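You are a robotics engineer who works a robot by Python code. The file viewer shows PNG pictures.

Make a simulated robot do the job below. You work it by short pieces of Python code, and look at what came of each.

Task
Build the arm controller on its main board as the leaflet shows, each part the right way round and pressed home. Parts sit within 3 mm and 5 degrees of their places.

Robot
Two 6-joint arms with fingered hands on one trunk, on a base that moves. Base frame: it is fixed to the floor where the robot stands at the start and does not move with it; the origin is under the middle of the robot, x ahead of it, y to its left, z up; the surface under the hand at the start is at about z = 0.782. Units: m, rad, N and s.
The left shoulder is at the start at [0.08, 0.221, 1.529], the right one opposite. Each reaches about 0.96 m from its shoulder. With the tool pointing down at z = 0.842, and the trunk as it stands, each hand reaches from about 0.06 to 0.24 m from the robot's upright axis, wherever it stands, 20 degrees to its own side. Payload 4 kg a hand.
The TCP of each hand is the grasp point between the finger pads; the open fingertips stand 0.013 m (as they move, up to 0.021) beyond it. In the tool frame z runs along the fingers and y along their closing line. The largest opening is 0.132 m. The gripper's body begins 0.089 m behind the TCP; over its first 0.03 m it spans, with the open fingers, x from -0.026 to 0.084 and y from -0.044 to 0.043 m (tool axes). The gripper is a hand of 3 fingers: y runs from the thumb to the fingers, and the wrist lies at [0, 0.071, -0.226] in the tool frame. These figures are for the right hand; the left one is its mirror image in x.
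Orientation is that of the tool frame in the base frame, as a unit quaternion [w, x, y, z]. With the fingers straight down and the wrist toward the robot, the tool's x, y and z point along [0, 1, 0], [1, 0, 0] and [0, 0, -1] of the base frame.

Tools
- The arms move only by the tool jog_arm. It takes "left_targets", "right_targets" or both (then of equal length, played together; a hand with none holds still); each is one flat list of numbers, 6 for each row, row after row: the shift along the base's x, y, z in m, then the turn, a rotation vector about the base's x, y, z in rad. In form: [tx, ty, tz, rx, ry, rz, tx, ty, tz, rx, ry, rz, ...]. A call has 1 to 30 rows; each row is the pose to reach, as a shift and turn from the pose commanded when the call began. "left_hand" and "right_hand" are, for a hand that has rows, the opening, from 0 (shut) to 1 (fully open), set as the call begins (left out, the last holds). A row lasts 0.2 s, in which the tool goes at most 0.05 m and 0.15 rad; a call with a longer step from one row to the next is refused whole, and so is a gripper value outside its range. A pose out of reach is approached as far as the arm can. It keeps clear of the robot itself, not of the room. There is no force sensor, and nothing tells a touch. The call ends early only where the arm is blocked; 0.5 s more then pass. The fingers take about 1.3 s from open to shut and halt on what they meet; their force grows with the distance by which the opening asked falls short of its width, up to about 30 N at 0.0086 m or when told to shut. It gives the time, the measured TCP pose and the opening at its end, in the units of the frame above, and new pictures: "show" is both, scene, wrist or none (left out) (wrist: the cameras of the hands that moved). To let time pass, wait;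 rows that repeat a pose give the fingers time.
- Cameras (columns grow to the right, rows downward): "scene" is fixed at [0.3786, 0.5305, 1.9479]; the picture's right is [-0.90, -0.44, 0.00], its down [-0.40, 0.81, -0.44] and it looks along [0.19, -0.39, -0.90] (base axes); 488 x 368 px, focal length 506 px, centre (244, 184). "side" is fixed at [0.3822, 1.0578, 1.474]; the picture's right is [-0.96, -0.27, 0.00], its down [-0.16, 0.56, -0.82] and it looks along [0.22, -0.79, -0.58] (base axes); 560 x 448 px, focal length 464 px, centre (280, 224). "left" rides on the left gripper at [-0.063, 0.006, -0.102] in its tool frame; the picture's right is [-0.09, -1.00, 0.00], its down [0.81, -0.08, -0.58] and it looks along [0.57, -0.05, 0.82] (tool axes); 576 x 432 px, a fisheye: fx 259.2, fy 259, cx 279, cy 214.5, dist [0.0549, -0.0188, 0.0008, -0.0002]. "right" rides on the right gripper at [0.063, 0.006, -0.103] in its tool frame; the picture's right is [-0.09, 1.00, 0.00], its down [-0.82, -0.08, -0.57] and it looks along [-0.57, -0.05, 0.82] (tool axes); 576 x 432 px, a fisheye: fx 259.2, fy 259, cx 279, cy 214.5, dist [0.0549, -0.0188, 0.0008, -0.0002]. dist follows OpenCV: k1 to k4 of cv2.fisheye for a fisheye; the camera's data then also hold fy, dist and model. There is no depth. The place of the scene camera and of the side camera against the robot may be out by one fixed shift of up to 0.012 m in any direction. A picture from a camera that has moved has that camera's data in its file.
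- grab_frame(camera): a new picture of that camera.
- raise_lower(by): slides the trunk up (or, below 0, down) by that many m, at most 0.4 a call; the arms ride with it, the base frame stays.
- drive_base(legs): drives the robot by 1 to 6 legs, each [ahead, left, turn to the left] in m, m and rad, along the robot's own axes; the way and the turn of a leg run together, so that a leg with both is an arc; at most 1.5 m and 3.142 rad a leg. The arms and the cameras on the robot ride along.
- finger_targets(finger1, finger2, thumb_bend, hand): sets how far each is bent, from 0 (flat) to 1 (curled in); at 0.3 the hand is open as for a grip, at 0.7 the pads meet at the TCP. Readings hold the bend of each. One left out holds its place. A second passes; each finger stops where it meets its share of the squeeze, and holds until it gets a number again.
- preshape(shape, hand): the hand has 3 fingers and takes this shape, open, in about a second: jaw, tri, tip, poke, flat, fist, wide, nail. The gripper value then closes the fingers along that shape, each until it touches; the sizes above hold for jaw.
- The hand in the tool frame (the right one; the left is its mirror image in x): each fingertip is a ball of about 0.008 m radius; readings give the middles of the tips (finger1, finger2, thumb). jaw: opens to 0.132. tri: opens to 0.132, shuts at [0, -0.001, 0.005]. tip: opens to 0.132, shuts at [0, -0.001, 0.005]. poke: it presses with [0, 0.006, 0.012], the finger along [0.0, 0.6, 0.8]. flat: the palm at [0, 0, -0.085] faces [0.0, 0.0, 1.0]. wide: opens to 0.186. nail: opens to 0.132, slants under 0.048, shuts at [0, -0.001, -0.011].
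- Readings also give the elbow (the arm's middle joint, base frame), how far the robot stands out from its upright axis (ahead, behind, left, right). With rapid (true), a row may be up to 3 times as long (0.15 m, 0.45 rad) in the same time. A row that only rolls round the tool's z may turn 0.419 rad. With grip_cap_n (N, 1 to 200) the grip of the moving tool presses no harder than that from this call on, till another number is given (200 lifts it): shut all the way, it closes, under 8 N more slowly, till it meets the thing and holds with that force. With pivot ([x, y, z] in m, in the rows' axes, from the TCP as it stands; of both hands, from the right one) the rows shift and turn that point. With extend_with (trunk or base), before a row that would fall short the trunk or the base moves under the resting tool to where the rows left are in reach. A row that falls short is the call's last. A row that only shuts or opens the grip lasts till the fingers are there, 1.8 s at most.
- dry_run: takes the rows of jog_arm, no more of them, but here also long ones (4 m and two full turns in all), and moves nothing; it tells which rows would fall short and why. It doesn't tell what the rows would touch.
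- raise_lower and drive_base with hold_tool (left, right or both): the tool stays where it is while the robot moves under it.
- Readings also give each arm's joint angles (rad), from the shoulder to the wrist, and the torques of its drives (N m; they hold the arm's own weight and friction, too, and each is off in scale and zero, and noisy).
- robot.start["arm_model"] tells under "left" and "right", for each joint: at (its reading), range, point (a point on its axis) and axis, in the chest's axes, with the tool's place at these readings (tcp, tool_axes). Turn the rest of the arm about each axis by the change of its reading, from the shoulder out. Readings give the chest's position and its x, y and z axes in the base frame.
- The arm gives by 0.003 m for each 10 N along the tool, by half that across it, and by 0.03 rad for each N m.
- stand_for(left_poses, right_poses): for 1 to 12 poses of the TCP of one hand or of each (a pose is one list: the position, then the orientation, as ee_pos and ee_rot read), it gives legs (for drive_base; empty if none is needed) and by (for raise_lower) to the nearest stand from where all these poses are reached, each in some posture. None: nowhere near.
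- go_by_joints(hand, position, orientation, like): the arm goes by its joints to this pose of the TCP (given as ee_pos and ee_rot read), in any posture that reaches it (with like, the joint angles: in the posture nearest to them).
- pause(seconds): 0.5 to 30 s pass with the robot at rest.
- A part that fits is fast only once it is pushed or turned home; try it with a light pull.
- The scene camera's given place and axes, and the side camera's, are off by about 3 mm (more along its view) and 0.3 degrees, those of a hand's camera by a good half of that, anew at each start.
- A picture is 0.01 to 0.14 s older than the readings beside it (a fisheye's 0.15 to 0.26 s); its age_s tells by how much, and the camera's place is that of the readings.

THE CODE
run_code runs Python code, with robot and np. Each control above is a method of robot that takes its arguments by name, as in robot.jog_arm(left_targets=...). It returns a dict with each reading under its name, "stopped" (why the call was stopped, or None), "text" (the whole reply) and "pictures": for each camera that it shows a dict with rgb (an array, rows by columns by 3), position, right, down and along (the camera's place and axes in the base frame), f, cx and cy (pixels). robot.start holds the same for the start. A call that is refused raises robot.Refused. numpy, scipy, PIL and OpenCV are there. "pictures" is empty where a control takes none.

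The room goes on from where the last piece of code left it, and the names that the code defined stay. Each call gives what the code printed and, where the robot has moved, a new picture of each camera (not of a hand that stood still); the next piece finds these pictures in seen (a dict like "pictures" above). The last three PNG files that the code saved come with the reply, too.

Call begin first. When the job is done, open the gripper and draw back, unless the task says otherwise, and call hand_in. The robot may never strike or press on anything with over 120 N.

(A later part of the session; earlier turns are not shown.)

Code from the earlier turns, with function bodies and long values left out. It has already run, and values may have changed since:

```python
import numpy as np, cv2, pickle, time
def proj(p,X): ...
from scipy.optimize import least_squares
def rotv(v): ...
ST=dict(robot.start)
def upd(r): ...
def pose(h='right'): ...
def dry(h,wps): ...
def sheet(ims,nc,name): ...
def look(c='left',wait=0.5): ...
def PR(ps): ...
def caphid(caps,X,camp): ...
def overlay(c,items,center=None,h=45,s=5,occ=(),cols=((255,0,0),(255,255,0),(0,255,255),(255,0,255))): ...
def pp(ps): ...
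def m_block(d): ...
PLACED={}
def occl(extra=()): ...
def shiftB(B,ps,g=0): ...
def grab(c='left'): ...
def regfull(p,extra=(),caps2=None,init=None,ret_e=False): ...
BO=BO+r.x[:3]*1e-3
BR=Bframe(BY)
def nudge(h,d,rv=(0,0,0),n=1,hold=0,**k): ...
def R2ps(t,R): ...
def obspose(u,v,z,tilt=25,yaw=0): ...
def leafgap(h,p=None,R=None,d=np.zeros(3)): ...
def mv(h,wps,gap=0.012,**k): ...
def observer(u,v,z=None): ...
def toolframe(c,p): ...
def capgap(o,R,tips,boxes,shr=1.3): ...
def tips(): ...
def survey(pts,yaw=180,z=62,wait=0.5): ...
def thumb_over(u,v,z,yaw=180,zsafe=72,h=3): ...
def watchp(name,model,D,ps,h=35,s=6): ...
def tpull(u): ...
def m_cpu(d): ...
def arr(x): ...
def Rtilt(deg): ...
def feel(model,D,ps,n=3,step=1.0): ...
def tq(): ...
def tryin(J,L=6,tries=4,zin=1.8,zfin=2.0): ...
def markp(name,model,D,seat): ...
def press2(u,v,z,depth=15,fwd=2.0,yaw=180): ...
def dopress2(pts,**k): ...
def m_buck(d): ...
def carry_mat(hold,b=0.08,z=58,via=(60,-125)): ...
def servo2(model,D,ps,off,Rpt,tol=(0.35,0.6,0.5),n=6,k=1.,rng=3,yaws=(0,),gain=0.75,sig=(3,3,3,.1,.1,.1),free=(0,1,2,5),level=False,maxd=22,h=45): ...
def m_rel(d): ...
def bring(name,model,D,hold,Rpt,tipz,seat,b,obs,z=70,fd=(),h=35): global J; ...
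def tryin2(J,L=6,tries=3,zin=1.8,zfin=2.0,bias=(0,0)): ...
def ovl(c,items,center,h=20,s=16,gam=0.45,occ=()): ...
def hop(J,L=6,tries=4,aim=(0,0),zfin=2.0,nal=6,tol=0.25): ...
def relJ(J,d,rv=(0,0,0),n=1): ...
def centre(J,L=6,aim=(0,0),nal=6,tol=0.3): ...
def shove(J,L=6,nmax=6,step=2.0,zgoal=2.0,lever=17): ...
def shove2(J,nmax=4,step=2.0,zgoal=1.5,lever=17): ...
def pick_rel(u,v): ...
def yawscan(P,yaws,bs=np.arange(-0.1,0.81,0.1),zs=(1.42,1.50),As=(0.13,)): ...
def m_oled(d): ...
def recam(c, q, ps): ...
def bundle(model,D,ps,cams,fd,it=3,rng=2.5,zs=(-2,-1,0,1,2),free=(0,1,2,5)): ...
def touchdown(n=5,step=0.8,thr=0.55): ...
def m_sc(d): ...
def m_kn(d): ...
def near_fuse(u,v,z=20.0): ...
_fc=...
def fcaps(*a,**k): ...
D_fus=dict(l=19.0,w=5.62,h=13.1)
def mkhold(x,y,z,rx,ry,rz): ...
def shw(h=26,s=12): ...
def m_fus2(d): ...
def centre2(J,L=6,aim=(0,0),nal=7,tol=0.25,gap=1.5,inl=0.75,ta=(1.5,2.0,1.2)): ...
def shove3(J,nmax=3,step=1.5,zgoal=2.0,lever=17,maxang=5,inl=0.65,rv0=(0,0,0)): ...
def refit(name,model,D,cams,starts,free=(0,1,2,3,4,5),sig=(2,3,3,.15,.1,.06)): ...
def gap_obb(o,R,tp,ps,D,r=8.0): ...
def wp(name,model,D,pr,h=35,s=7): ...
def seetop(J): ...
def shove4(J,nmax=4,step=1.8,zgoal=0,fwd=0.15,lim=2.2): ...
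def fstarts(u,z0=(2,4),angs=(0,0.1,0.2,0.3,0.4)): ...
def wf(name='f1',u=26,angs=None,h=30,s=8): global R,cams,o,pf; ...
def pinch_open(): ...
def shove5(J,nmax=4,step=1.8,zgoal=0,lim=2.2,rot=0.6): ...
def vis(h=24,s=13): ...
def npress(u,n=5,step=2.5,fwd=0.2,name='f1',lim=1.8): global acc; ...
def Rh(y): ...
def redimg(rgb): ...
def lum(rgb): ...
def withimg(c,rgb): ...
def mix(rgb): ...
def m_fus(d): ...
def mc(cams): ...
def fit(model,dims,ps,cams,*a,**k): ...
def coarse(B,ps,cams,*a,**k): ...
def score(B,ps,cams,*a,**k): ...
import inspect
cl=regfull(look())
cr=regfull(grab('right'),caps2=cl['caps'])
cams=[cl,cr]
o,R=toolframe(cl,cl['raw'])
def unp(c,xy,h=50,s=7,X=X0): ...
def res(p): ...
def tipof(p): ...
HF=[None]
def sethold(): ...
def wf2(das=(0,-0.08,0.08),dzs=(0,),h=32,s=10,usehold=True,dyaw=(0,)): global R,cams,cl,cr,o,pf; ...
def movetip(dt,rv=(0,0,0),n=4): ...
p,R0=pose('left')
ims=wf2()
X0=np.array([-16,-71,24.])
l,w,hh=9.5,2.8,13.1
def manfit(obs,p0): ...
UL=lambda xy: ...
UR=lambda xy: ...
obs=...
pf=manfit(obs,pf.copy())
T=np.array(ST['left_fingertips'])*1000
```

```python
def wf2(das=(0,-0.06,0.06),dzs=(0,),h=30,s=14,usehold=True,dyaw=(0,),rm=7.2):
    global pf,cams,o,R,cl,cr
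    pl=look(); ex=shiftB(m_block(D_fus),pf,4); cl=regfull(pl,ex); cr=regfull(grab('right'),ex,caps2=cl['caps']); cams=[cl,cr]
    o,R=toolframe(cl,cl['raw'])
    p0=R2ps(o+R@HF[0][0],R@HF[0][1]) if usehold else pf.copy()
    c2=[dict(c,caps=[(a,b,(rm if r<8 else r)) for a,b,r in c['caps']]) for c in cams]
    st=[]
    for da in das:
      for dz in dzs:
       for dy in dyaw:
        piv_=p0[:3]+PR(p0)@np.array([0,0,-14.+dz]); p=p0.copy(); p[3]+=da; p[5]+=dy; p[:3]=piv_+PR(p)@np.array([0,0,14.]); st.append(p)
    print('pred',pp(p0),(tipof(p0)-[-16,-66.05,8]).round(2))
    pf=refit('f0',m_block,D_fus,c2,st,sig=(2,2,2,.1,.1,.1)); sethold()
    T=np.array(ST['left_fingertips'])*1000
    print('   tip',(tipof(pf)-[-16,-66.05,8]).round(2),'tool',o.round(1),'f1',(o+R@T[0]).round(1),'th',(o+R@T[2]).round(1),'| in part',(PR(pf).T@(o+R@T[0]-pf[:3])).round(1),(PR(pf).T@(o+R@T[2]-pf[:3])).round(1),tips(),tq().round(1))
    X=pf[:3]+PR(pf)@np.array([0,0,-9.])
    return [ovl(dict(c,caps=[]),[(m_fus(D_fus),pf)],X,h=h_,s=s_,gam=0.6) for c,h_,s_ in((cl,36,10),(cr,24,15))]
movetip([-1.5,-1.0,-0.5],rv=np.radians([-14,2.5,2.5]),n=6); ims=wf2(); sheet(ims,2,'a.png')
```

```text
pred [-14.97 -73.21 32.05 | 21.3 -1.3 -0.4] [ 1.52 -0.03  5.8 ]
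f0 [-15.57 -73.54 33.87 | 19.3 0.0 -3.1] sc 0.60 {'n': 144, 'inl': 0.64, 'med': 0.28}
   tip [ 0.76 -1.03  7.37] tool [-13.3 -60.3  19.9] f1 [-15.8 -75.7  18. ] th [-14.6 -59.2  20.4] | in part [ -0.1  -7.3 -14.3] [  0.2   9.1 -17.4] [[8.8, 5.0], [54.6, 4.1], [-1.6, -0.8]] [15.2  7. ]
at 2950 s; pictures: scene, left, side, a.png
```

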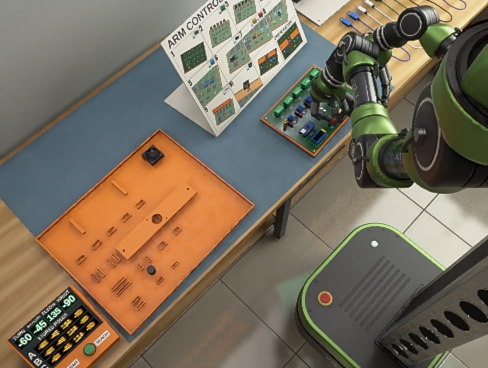

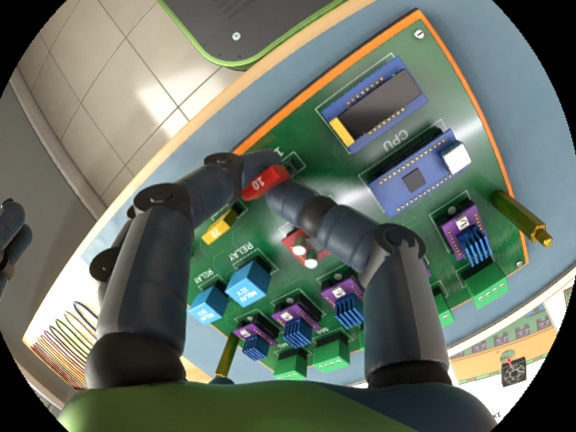

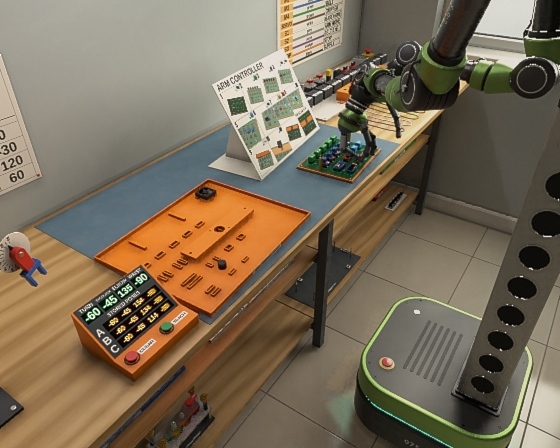

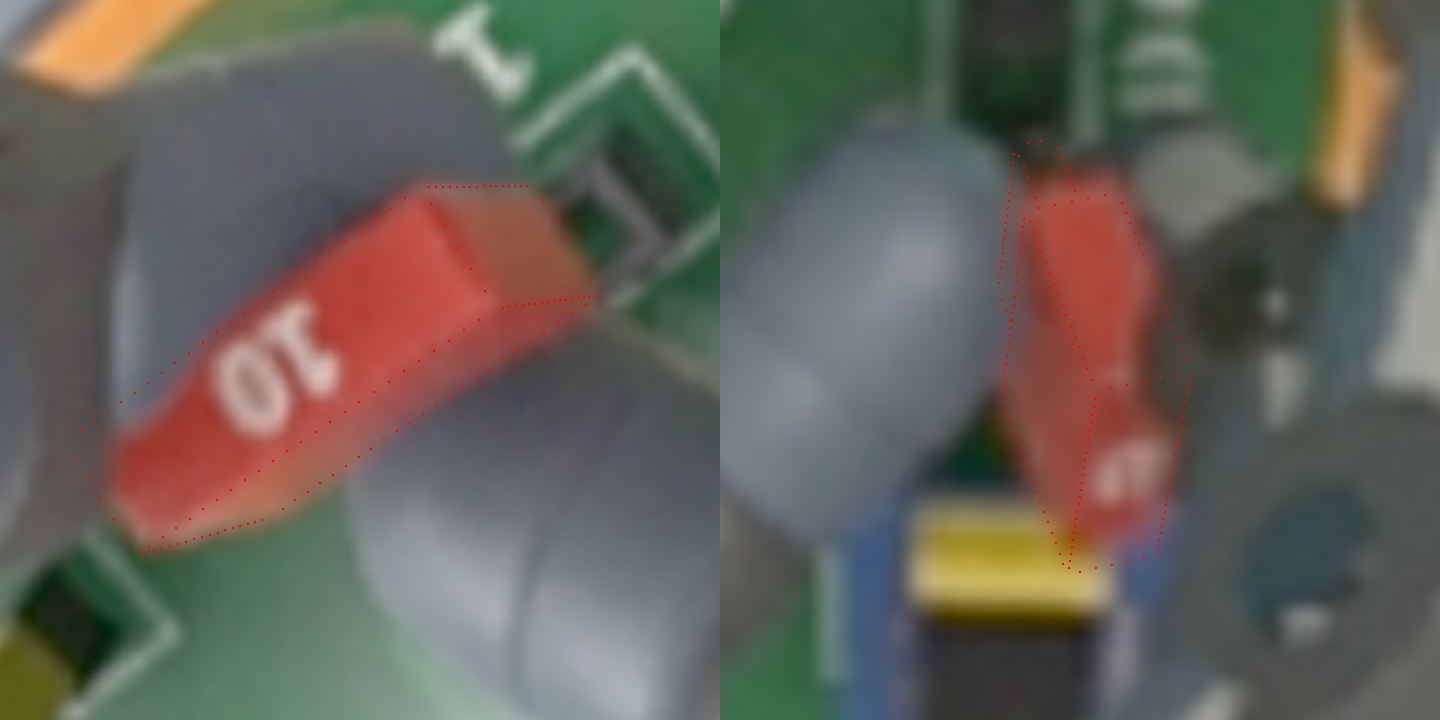

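```python
p_pred=np.r_[-14.97,-73.21,32.05,np.radians([21.3,-1.3,-0.4])]
def cmask(cams,p,rm=7.2,rc=6.5):
    X=p[:3]+PR(p)@np.array([9.5,-4.5,0.]); X2=p[:3]+PR(p)@np.array([4,-6.5,-3.])
    return [dict(c,caps=[(a,b,(rm if r<8 else r)) for a,b,r in c['caps']]+([(X,X2,rc*0.75)] if rc else [])) for c in cams]
for rc in (5,6.5):
  for DD in (D_fus,dict(l=18.8,w=5.5,h=13.0)):
    c2=cmask(cams,p_pred,rc=rc)
    q,_,inf=fit(m_block,DD,p_pred,c2,free=(0,1,2,3,4,5),sig=(1,1,1,.05,.05,.05),srchs=(1.5,1.2,1),occ=occl()); print(pp(q),inf,(tipof(q)-[-16,-66.05,8]).round(2),'sc %.2f'%score(m_block(DD),q,c2,occl()))
X=p_pred[:3]+PR(p_pred)@np.array([0,0,-9.])
sheet([ovl(dict(c,caps=[]),[(m_fus(D_fus),pq)],X,h=h_,s=s_,gam=0.6) for pq in (p_pred,q) for c,h_,s_ in((cl,36,10),(cr,24,15))],2,'a.png')
```

```text
[-15.42 -73.38 32.83 | 20.2 -0.8 -3.1] {'n': 140, 'inl': 0.68, 'med': 0.25} [ 1.2  -0.59  6.44] sc 0.61
[-15.65 -73.40 33.27 | 19.7 -0.9 -2.8] {'n': 139, 'inl': 0.7, 'med': 0.24} [ 0.96 -0.75  6.82] sc 0.60
[-15.42 -73.38 32.83 | 20.2 -0.8 -3.1] {'n': 140, 'inl': 0.68, 'med': 0.25} [ 1.2  -0.59  6.44] sc 0.61
[-15.65 -73.40 33.27 | 19.7 -0.9 -2.8] {'n': 139, 'inl': 0.7, 'med': 0.24} [ 0.96 -0.75  6.82] sc 0.60
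at 2950 s; pictures: a.png
```

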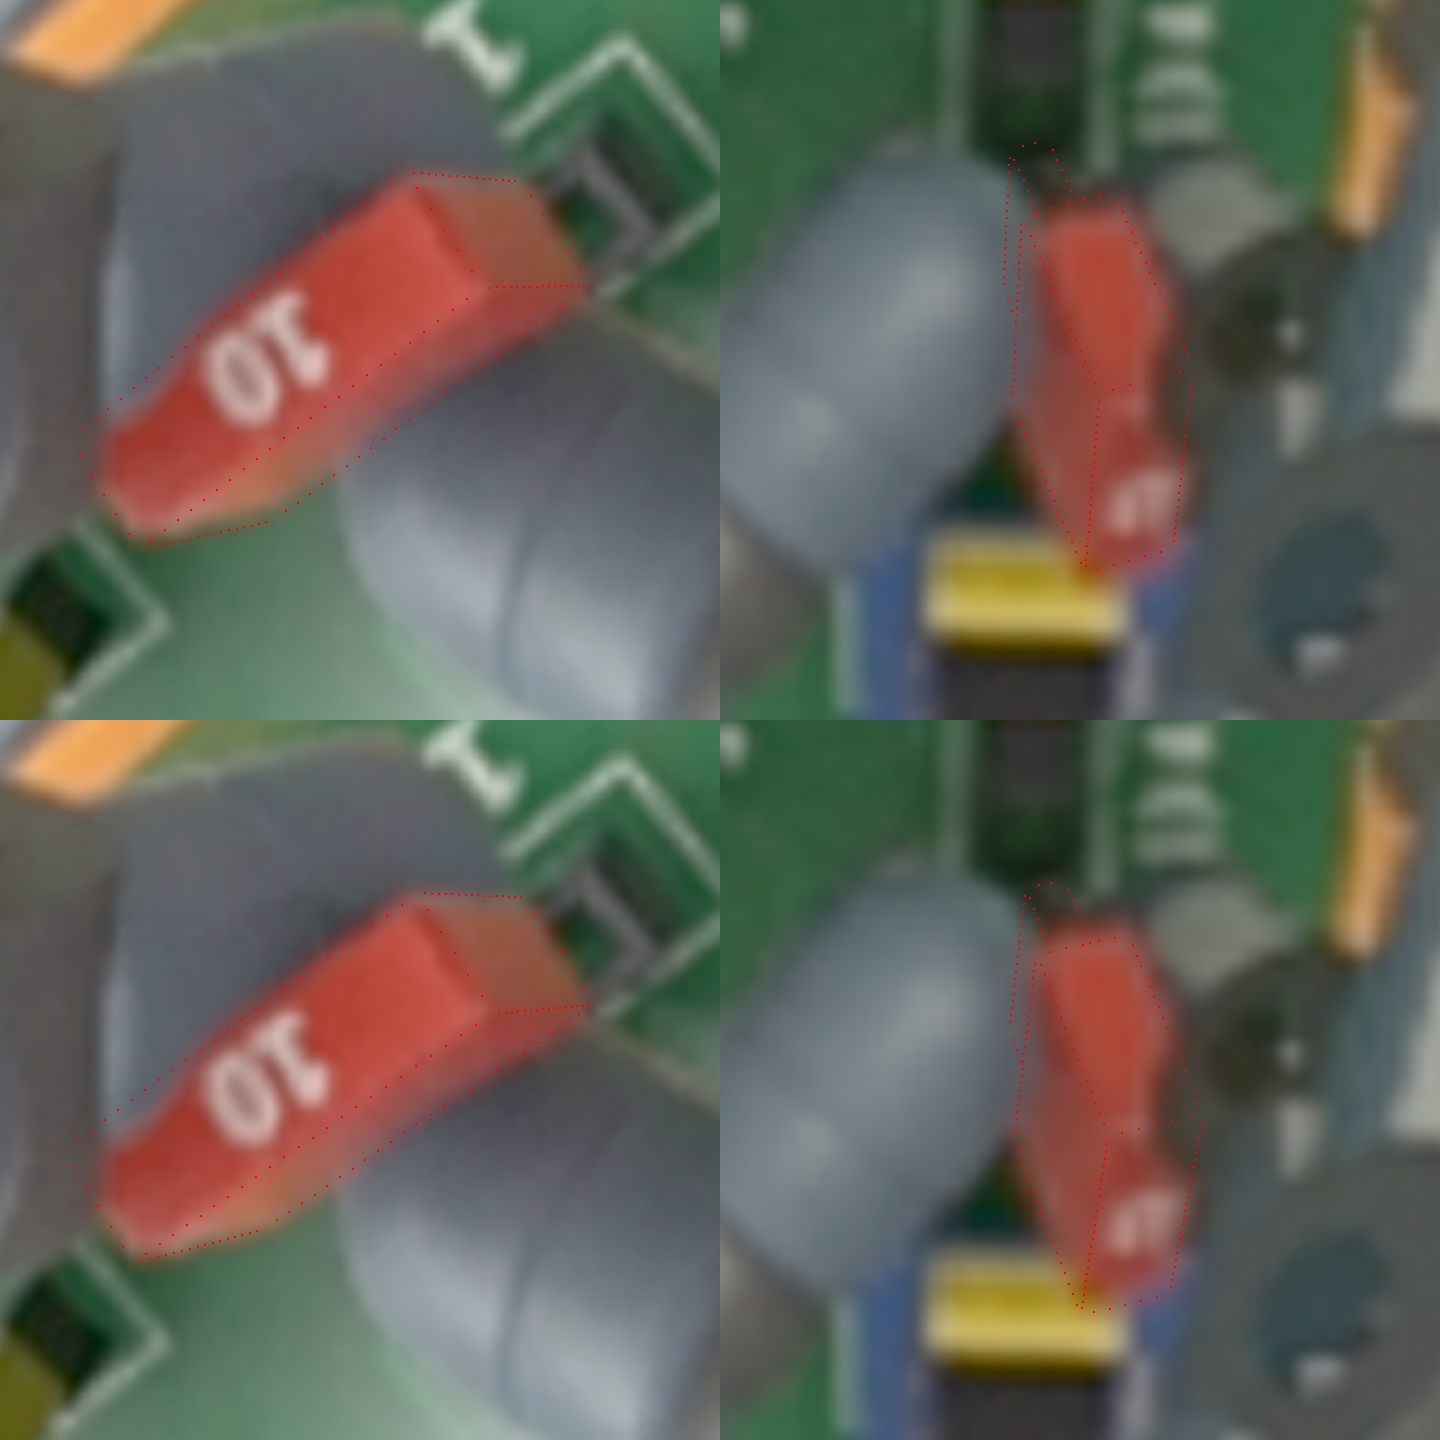

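```python
def wf2(das=(0,),dzs=(0,),usehold=True,dyaw=(0,),rm=7.2,rc=6.5,local=True,upd_=True):
    global pf,cams,o,R,cl,cr
    pl=look(); ex=shiftB(m_block(D_fus),pf,4); cl=regfull(pl,ex); cr=regfull(grab('right'),ex,caps2=cl['caps']); cams=[cl,cr]
    o,R=toolframe(cl,cl['raw'])
    p0=R2ps(o+R@HF[0][0],R@HF[0][1]) if usehold else pf.copy()
    print('pred',pp(p0),(tipof(p0)-[-16,-66.05,8]).round(2))
    c2=cmask(cams,p0,rm,rc); st=[]
    for da in das:
      for dz in dzs:
       for dy in dyaw:
        piv_=p0[:3]+PR(p0)@np.array([0,0,-14.]); p=p0.copy(); p[3]+=da; p[5]+=dy; p[:3]=piv_+PR(p)@np.array([0,0,14.+dz]); st.append(p)
    if local and len(st)==1:
        pf,_,inf=fit(m_block,D_fus,p0,c2,free=(0,1,2,3,4,5),sig=(1,1,1,.05,.05,.05),srchs=(1.5,1.2,1),occ=occl()); print('fit ',pp(pf),inf)
    else: pf=refit('f0',m_block,D_fus,c2,st,sig=(2,2,2,.1,.1,.1))
    if upd_: sethold()
    T=np.array(ST['left_fingertips'])*1000
    print('   tip',(tipof(pf)-[-16,-66.05,8]).round(2),'tool',o.round(1),'f1',(o+R@T[0]).round(1),'th',(o+R@T[2]).round(1),'| in part',(PR(pf).T@(o+R@T[0]-pf[:3])).round(1),(PR(pf).T@(o+R@T[2]-pf[:3])).round(1),tips(),tq().round(1))
    X=pf[:3]+PR(pf)@np.array([0,0,-9.])
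    return [ovl(dict(c,caps=[]),[(m_fus(D_fus),pf)],X,h=h_,s=s_,gam=0.6) for c,h_,s_ in((cl,36,10),(cr,24,15))]
pf=np.r_[-15.3,-73.35,32.6,np.radians([20.4,-0.9,-2.5])]; sethold()
movetip([-1.2,0,-2.5],rv=np.radians([0,0.8,2.5]),n=4); ims=wf2(upd_=False)
movetip([0,0,-1.3],n=4); ims=wf2(upd_=False); sheet(ims,2,'a.png')
```

```text
pred [-15.87 -73.35 30.96 | 20.0 -0.4 0.1] [ 0.26 -0.6   4.54]
fit  [-15.71 -73.72 31.73 | 19.7 -0.5 -0.6] {'n': 119, 'inl': 0.55, 'med': 0.36}
   tip [ 0.52 -1.07  5.28] tool [-14.6 -60.3  18.2] f1 [-16.4 -75.9  16.4] th [-15.9 -59.3  18.7] | in part [ -0.8  -7.2 -13.7] [ -0.5   9.2 -17.1] [[8.8, 5.0], [54.6, 4.1], [-1.6, -0.8]] [13.1  6.2]
pred [-16.15 -73.12 30.47 | 20.0 -0.4 0.1] [-0.04 -0.37  4.06]
fit  [-15.50 -73.50 31.77 | 18.8 0.2 -0.1] {'n': 102, 'inl': 0.67, 'med': 0.18}
   tip [ 0.44 -1.12  5.22] tool [-14.8 -60.1  17.7] f1 [-16.7 -75.6  15.9] th [-14.7 -60.   19.8] | in part [ -1.1  -7.2 -14.4] [  0.8   8.9 -15.7] [[8.8, 5.0], [54.6, 4.1], [0.4, -2.1]] [13.3  5.8]
at 2953 s; pictures: scene, side, a.png
```

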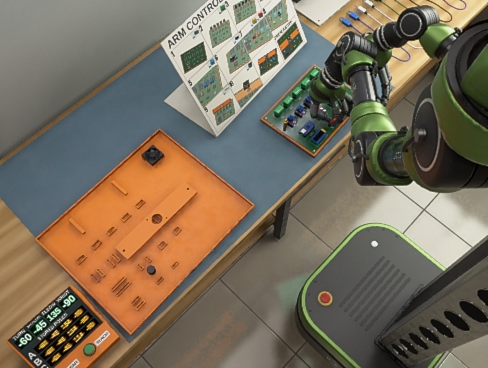

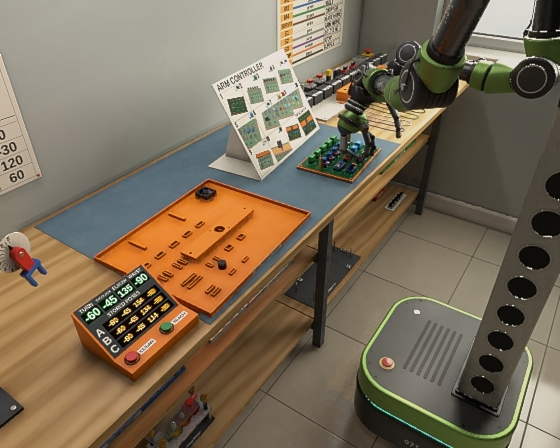

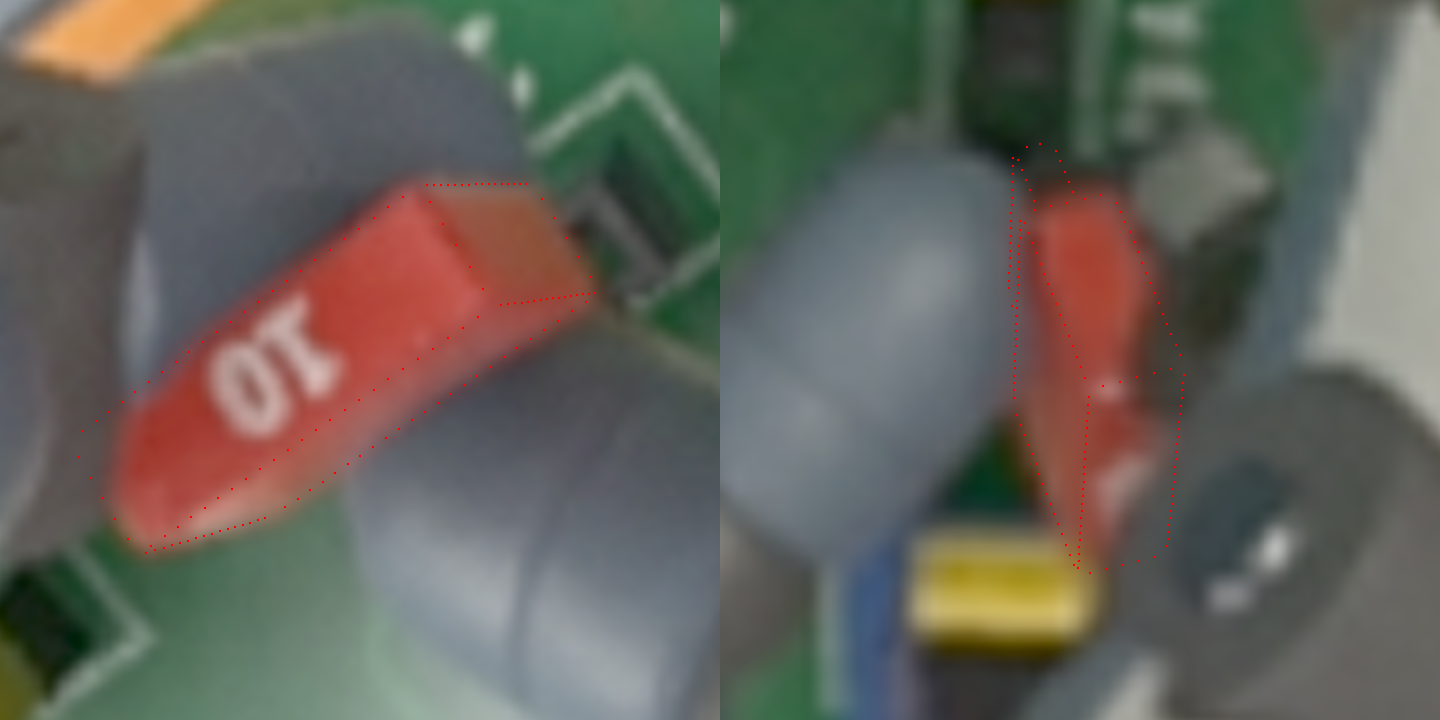

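```python
movetip([0,0.8,1.5],n=4); ims=wf2(upd_=False); print(ST['left_bend'])
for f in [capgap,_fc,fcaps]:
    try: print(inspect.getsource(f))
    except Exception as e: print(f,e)
for a,b,r in cl['caps']: print(np.round(a,1),np.round(b,1),r)
print({k:[(b['c'].round(1).tolist(),b['h'].round(1).tolist()) for b in PLACED[k]] for k in ('buck','cpu')})
X1=np.array([-30,-45,25.])
sheet([ovl(dict(c,caps=[]),[],X1,h=h_,s=s_,gam=0.6) for c,h_,s_ in ((cl,110,4),(cr,73,6))],2,'a.png')
```

```text
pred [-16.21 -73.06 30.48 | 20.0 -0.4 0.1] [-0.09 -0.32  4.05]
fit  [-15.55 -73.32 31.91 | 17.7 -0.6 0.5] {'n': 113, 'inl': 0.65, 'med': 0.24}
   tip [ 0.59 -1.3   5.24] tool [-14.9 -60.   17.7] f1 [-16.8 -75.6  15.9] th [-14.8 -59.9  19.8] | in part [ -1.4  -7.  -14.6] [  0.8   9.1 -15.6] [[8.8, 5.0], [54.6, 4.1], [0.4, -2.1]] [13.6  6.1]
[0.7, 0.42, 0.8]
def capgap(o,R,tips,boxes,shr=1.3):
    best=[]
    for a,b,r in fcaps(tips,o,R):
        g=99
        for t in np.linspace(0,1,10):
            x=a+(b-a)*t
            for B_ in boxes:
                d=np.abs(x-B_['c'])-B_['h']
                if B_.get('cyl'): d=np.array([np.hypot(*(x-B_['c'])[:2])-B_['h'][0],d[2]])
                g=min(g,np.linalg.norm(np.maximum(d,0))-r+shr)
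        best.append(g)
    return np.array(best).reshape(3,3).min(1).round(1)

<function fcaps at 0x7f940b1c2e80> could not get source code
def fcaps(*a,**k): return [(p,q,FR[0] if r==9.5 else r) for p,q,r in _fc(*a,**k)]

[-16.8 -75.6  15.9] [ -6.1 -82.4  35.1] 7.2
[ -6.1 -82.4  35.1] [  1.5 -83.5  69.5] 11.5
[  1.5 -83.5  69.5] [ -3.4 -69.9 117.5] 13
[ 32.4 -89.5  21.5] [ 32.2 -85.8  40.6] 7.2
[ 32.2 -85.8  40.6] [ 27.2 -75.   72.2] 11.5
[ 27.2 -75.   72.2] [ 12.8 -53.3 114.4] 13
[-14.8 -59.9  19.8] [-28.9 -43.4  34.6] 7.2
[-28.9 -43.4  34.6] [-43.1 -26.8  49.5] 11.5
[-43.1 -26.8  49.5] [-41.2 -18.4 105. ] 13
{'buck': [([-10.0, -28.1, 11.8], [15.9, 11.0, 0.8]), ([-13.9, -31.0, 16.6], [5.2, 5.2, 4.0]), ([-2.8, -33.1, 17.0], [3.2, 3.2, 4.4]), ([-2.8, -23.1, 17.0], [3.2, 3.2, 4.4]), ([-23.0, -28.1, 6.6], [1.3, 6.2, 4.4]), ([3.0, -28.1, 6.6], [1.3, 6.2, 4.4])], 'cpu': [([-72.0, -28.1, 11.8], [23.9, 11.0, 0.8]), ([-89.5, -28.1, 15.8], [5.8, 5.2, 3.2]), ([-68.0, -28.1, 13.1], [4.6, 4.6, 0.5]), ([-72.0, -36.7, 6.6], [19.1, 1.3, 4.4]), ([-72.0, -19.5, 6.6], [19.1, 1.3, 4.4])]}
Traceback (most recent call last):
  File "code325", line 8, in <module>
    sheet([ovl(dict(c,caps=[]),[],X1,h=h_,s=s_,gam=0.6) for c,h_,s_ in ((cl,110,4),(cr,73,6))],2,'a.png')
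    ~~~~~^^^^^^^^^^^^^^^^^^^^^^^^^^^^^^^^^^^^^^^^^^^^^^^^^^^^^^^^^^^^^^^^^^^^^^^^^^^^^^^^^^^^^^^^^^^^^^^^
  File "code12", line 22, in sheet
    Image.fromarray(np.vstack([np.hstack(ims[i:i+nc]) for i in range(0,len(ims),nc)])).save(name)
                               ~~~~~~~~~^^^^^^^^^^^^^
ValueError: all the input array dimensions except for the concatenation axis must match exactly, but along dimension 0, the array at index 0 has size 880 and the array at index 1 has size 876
at 2955 s; pictures: scene, side
```

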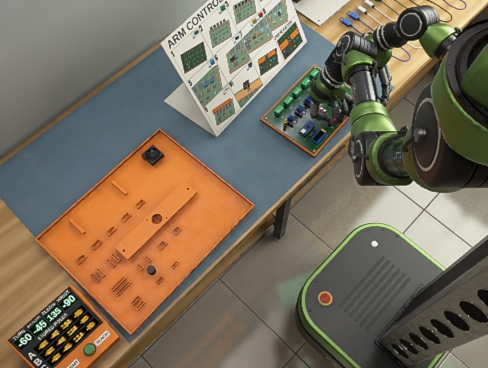

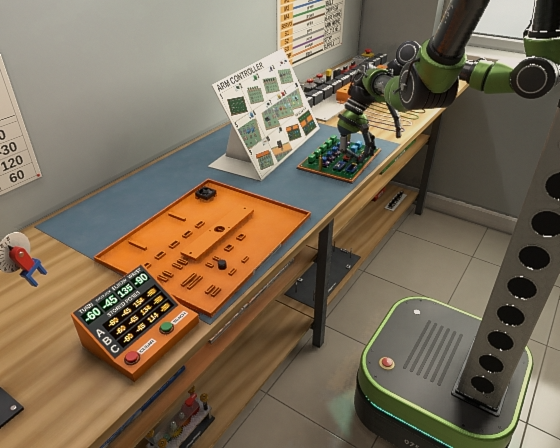

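```python
pf_=pf.copy(); sethold()
movetip([0,0,3.0],n=4)
p,R0=pose('left'); R1=rotv(BR@np.radians([-12,0,0]))@R0
print(dry('left',[(p+BR@np.array([0,0.003,0.0]),R1)])); print('leafgap',leafgap('left',p,R1))
ims=wf2(upd_=False)
movetip([0,2.5,0.5],rv=np.radians([-12,0,0]),n=6); ims=wf2(upd_=False); sheet(ims,2,'a.png')
bx=[b for k in PLACED for b in PLACED[k]]; print(capgap(o,R,np.array(ST['left_fingertips']),bx), capgap(o,R,np.array(ST['left_fingertips'])*1000,bx))
```

```text
every row is in reach
left fingertips at the last pose, as now bent (base frame): [[0.493, -0.243, 0.814], [0.469, -0.288, 0.821], [0.508, -0.248, 0.813]]
leafgap 0.1589967180502256
pred [-15.09 -73.99 34.71 | 17.7 -0.6 0.5] [ 1.05 -1.97  8.04]
fit  [-14.96 -73.97 34.85 | 17.7 0.4 0.5] {'n': 115, 'inl': 0.66, 'med': 0.22}
   tip [ 0.84 -1.98  8.18] tool [-14.4 -60.7  20.5] f1 [-16.3 -76.3  18.7] th [-13.8 -60.4  21.5] | in part [ -1.2  -7.1 -14.7] [  1.4   8.9 -16.9] [[8.8, 5.0], [54.6, 4.1], [0.4, -1.0]] [15.4  7. ]
pred [-14.97 -66.47 35.52 | 5.9 -0.6 0.6] [1.22 1.6  8.03]
fit  [-15.13 -66.36 35.49 | 6.1 -1.2 0.8] {'n': 87, 'inl': 0.73, 'med': 0.15}
   tip [1.26 1.79 8.  ] tool [-14.3 -56.4  18.9] f1 [-16.1 -72.   20.3] th [-13.7 -55.9  19.8] | in part [ -1.4  -7.2 -14.5] [  1.2   8.7 -16.8] [[8.8, 5.0], [54.6, 4.1], [0.4, -1.0]] [17.2  7.1]
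[19.5 11.3  3.8] [99 99 99]
at 2959 s; pictures: scene, left, side, a.png
```

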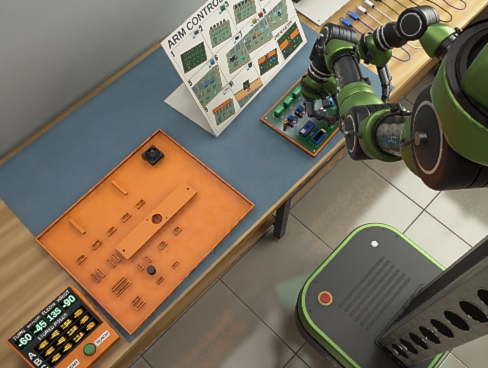

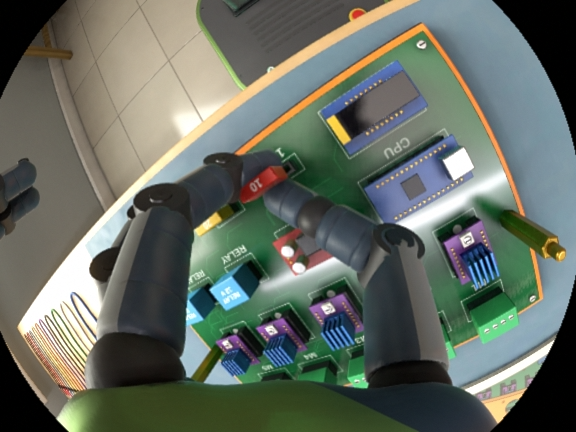

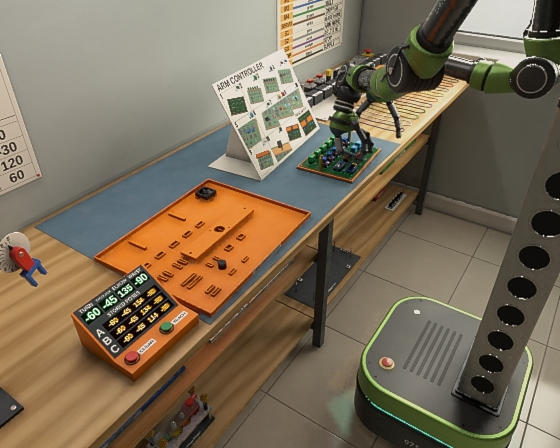

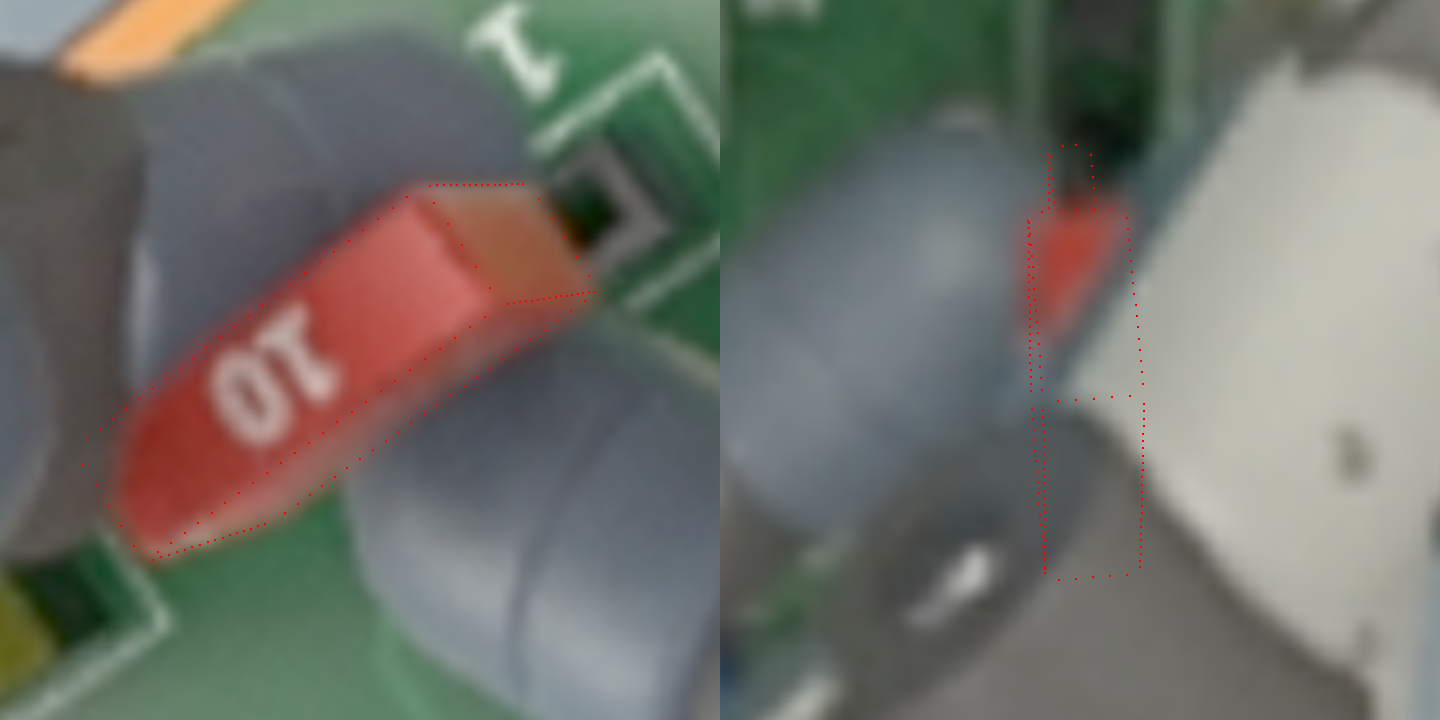

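```python
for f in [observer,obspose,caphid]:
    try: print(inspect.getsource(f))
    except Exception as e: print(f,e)
for a,b,r in cl['caps'][3:9]: print(np.round(a,1),np.round(b,1),r)
P=np.array([[x,y,z] for x in(-25,-16,-7) for y in(-69,-63) for z in(18,30)],float)
caps=[c for i,c in enumerate(cl['caps']) if i not in(0,6)]
for z in (100,120,140,160,190):
    print(z,[ (v,int((~caphid(caps,P,np.array([170.,v,z]))).sum())) for v in(-130,-100,-70,-40,-20,0,20,40)])
pr,Rr=pose('right'); print(BR.T@(pr-BO)*1000, (BR.T@Rr).round(2))
```

```text
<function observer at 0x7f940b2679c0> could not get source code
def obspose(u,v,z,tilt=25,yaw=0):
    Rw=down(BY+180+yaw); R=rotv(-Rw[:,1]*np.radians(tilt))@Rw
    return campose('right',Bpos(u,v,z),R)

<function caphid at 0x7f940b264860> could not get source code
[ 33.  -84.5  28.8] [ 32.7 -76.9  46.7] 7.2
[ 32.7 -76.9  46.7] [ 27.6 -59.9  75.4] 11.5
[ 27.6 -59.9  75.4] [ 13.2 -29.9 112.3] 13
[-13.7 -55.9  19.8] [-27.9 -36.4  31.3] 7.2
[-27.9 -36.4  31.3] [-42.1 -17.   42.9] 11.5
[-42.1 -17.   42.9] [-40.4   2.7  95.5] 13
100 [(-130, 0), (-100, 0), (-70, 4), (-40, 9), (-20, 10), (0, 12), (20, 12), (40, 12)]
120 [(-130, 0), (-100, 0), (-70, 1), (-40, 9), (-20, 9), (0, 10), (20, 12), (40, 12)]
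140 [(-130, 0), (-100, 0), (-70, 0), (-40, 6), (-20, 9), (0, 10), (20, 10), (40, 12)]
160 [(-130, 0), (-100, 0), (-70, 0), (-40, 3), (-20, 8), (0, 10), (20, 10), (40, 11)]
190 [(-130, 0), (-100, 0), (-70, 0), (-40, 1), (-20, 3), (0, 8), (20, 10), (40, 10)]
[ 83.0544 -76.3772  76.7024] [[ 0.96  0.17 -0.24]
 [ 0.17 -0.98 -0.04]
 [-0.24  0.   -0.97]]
at 2959 s; pictures: none, as the robot has not moved
```

```python
pr,Rr=pose('right'); p1=pr+BR@np.array([0,0.065,0.0]); print(leafgap('right',p1,Rr)); 
mv('right',[(p1,Rr)],step=0.015)
ims=wf2(upd_=False); sheet(ims,2,'a.png'); print(cr['position'].round(1),cr['rms'],cr['nfeat'])
```

```text
0.11526369220240731
pred [-14.95 -66.51 35.88 | 5.9 -0.6 0.6] [1.24 1.56 8.38]
fit  [-14.77 -66.42 36.12 | 5.9 1.0 1.0] {'n': 157, 'inl': 0.74, 'med': 0.19}
   tip [0.85 1.65 8.62] tool [-14.3 -56.4  19.2] f1 [-16.1 -72.   20.6] th [-13.7 -55.9  20.1] | in part [ -1.2  -7.1 -14.8] [  1.6   8.8 -17. ] [[8.8, 5.0], [54.6, 4.1], [0.4, -1.0]] [17.4  6.5]
[172.4  -2.6 160.7] 0.3447065849708912 11
at 2961 s; pictures: scene, right, side, a.png
```

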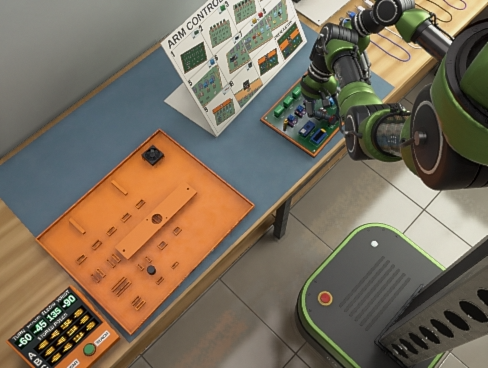

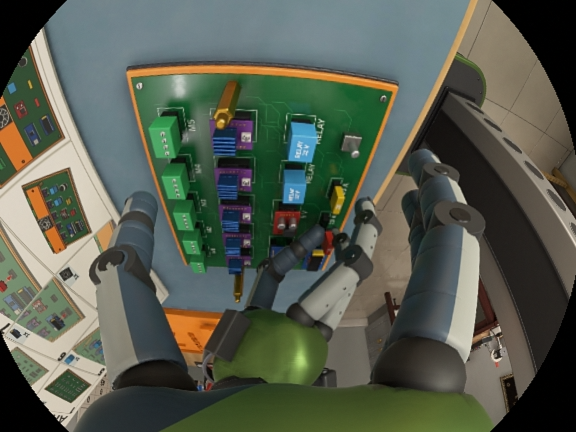

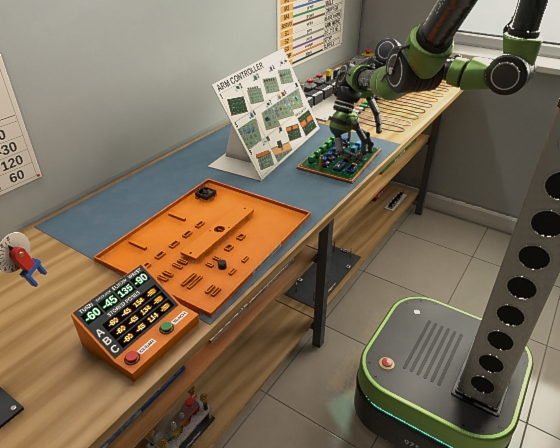

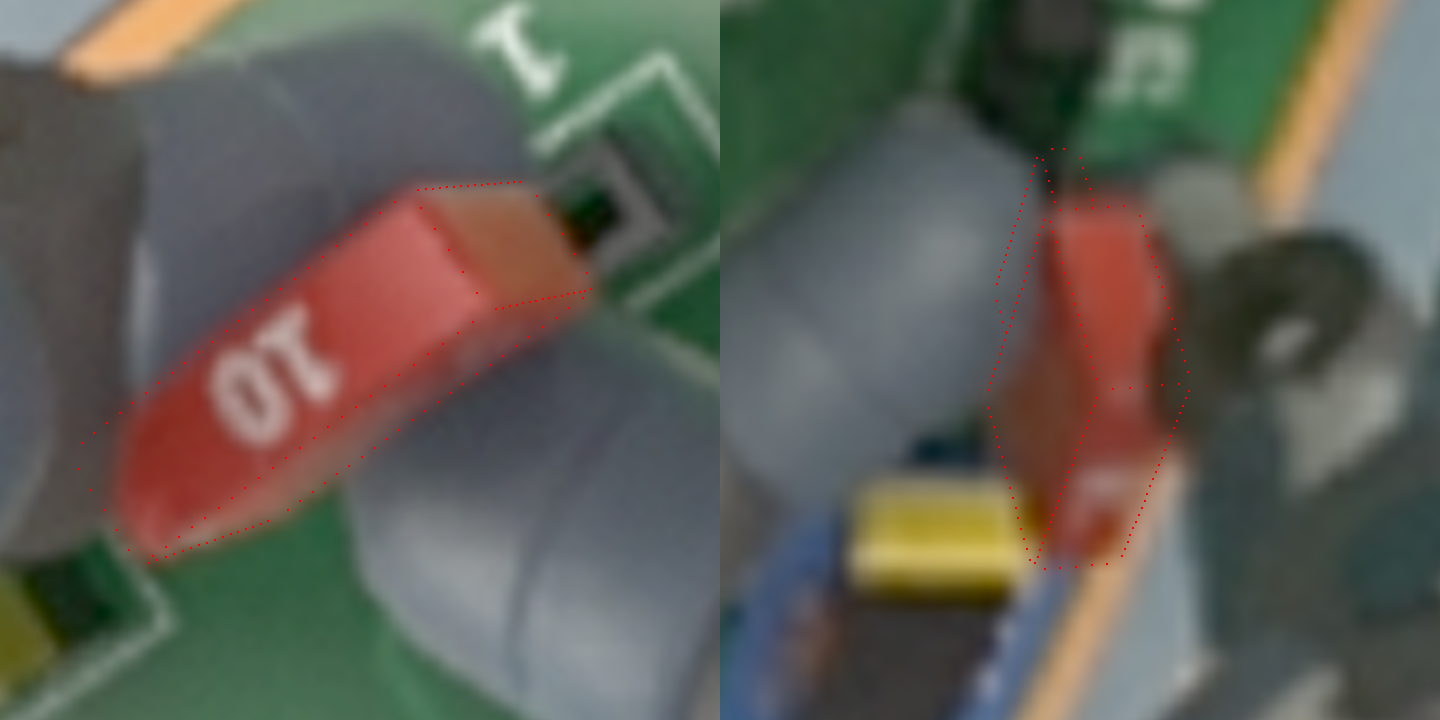

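```python
sethold()
movetip([-0.8,-1.2,-1.0],rv=np.radians([7,0,-4]),n=6); ims=wf2(upd_=True)
upd(robot.finger_targets(finger1=0.688,hand='left')); print(ST['left_bend'])
ims2=wf2(das=(0,-0.1,-0.2),dyaw=(0,0.1),upd_=True); sheet(ims+ims2,2,'a.png')
```

```text
pred [-15.61 -69.81 34.50 | 13.1 1.4 -2.8] [0.14 0.7  7.42]
fit  [-15.52 -69.71 34.34 | 12.9 1.8 -2.9] {'n': 166, 'inl': 0.72, 'med': 0.22}
   tip [0.09 0.73 7.25] tool [-14.4 -57.8  19. ] f1 [-17.3 -73.3  18.5] th [-13.8 -57.5  19.9] | in part [ -1.1  -7.1 -14.7] [  1.6   8.8 -16.8] [[8.8, 5.0], [54.6, 4.1], [0.4, -1.0]] [15.3  7.2]
[0.68, 0.42, 0.7]
pred [-15.65 -69.93 34.30 | 12.9 1.8 -2.9] [-0.04  0.51  7.21]
f0 [-17.35 -69.76 36.79 | 6.4 5.8 -4.3] sc 0.31 {'n': 100, 'inl': 0.4, 'med': 0.2}
   tip [-3.14 -1.37  9.41] tool [-14.6 -58.   18.9] f1 [-15.9 -74.2  18.6] th [-18.1 -55.4  16.1] | in part [  3.6  -6.4 -17.4] [  0.3  11.9 -22.2] [[10.4, 5.1], [54.6, 4.1], [-4.9, 1.9]] [15.9  6.8]
at 2965 s; pictures: scene, left, side, a.png
```

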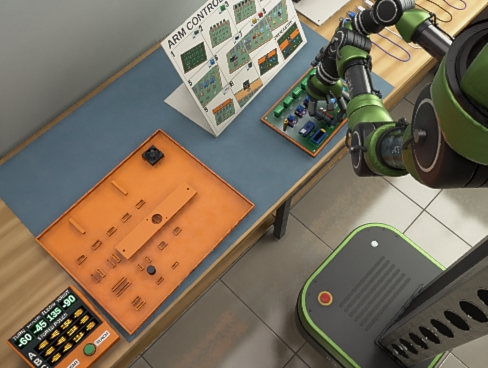

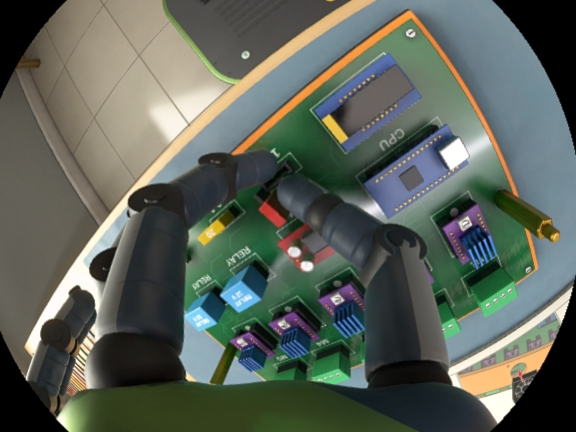

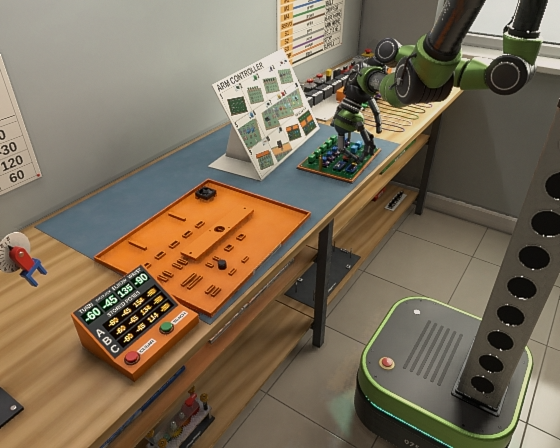

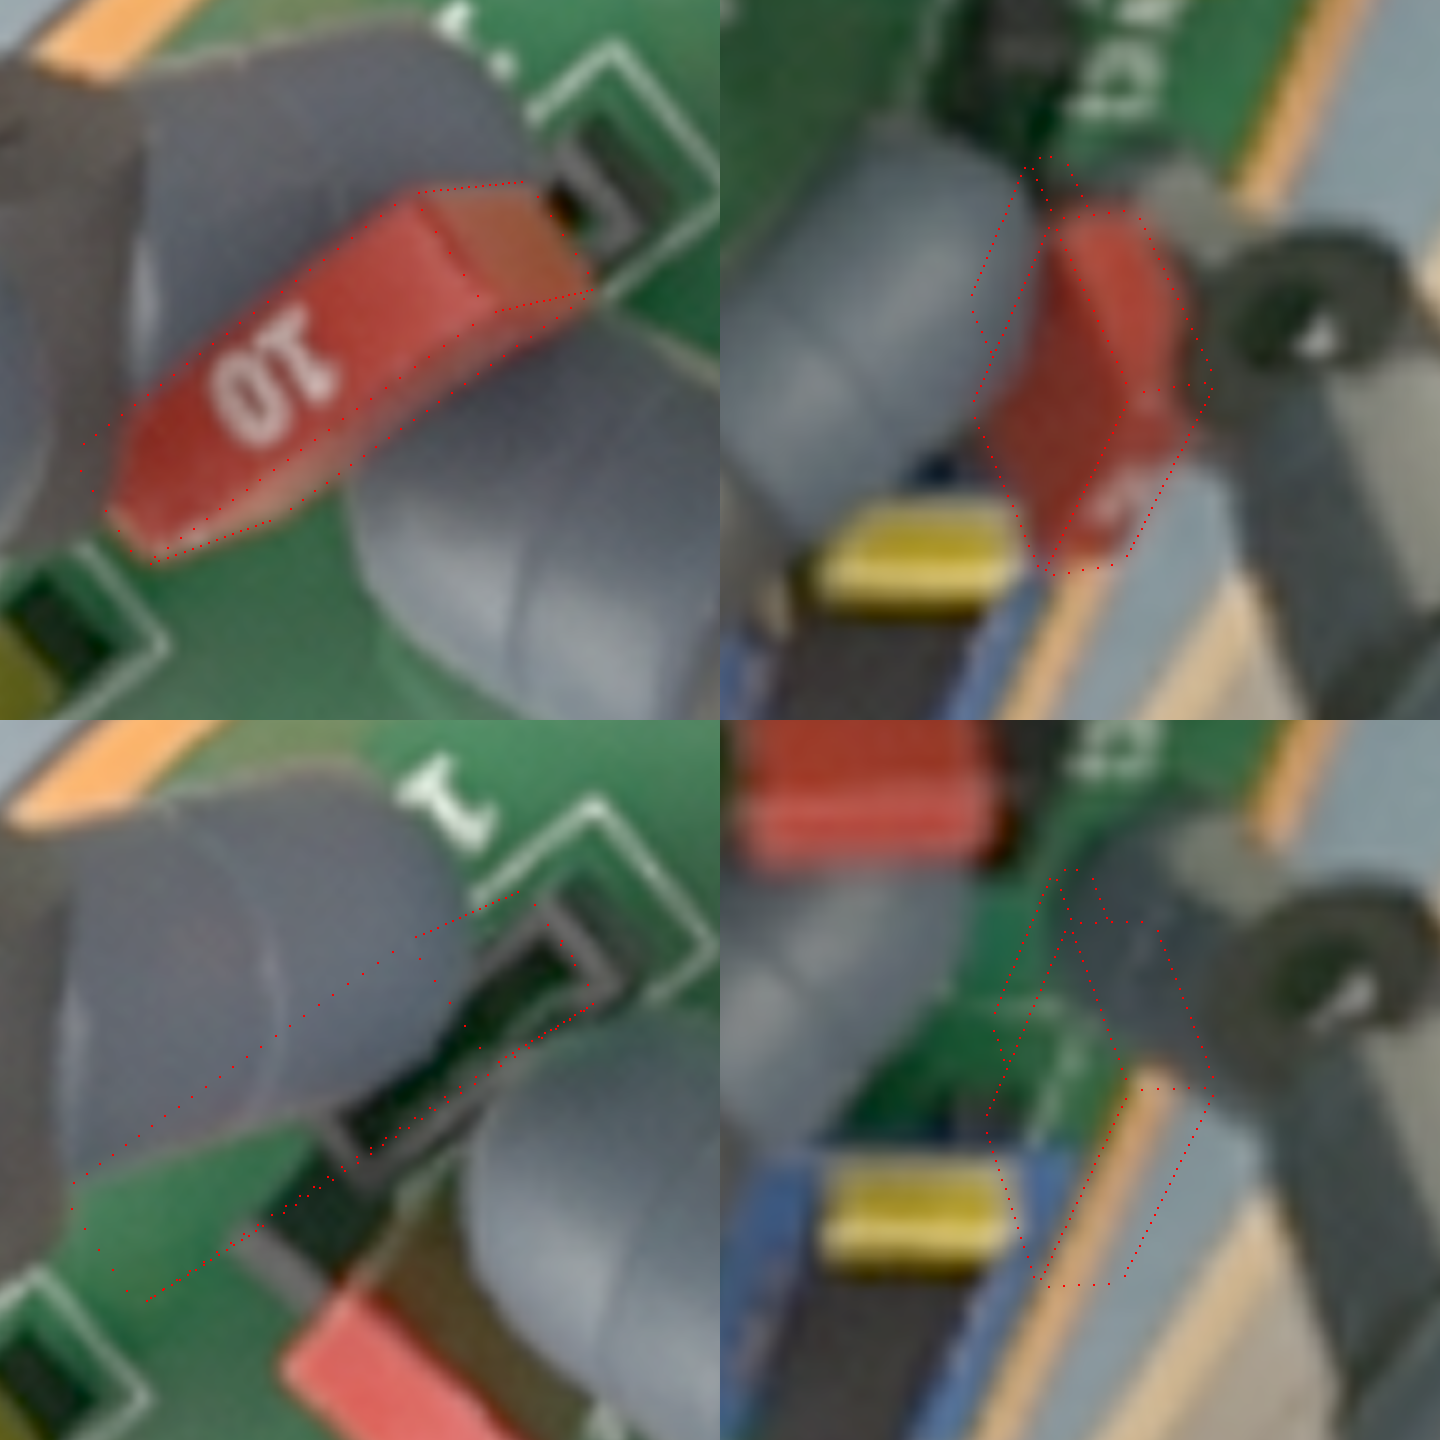

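```python
upd(robot.pause(seconds=0.5))
cl=regfull(look()); cr=regfull(grab('right'),caps2=cl['caps']); cams=[cl,cr]; o,R=toolframe(cl,cl['raw'])
X0=np.array([-4,-60,10.])
sheet([ovl(dict(c,caps=[]),[],X0,h=h_,s=s_,gam=0.6) for c,h_,s_ in((cl,45,10),(cr,30,15))],2,'a.png')
T=np.array(ST['left_fingertips'])*1000; print([(o+R@t).round(1) for t in T])
```

```text
[array([-15.8, -74.1,  18.6]), array([ 30.8, -90.1,  24.9]), array([-18.5, -54.5,  15.8])]
at 2966 s; pictures: scene, side, a.png
```

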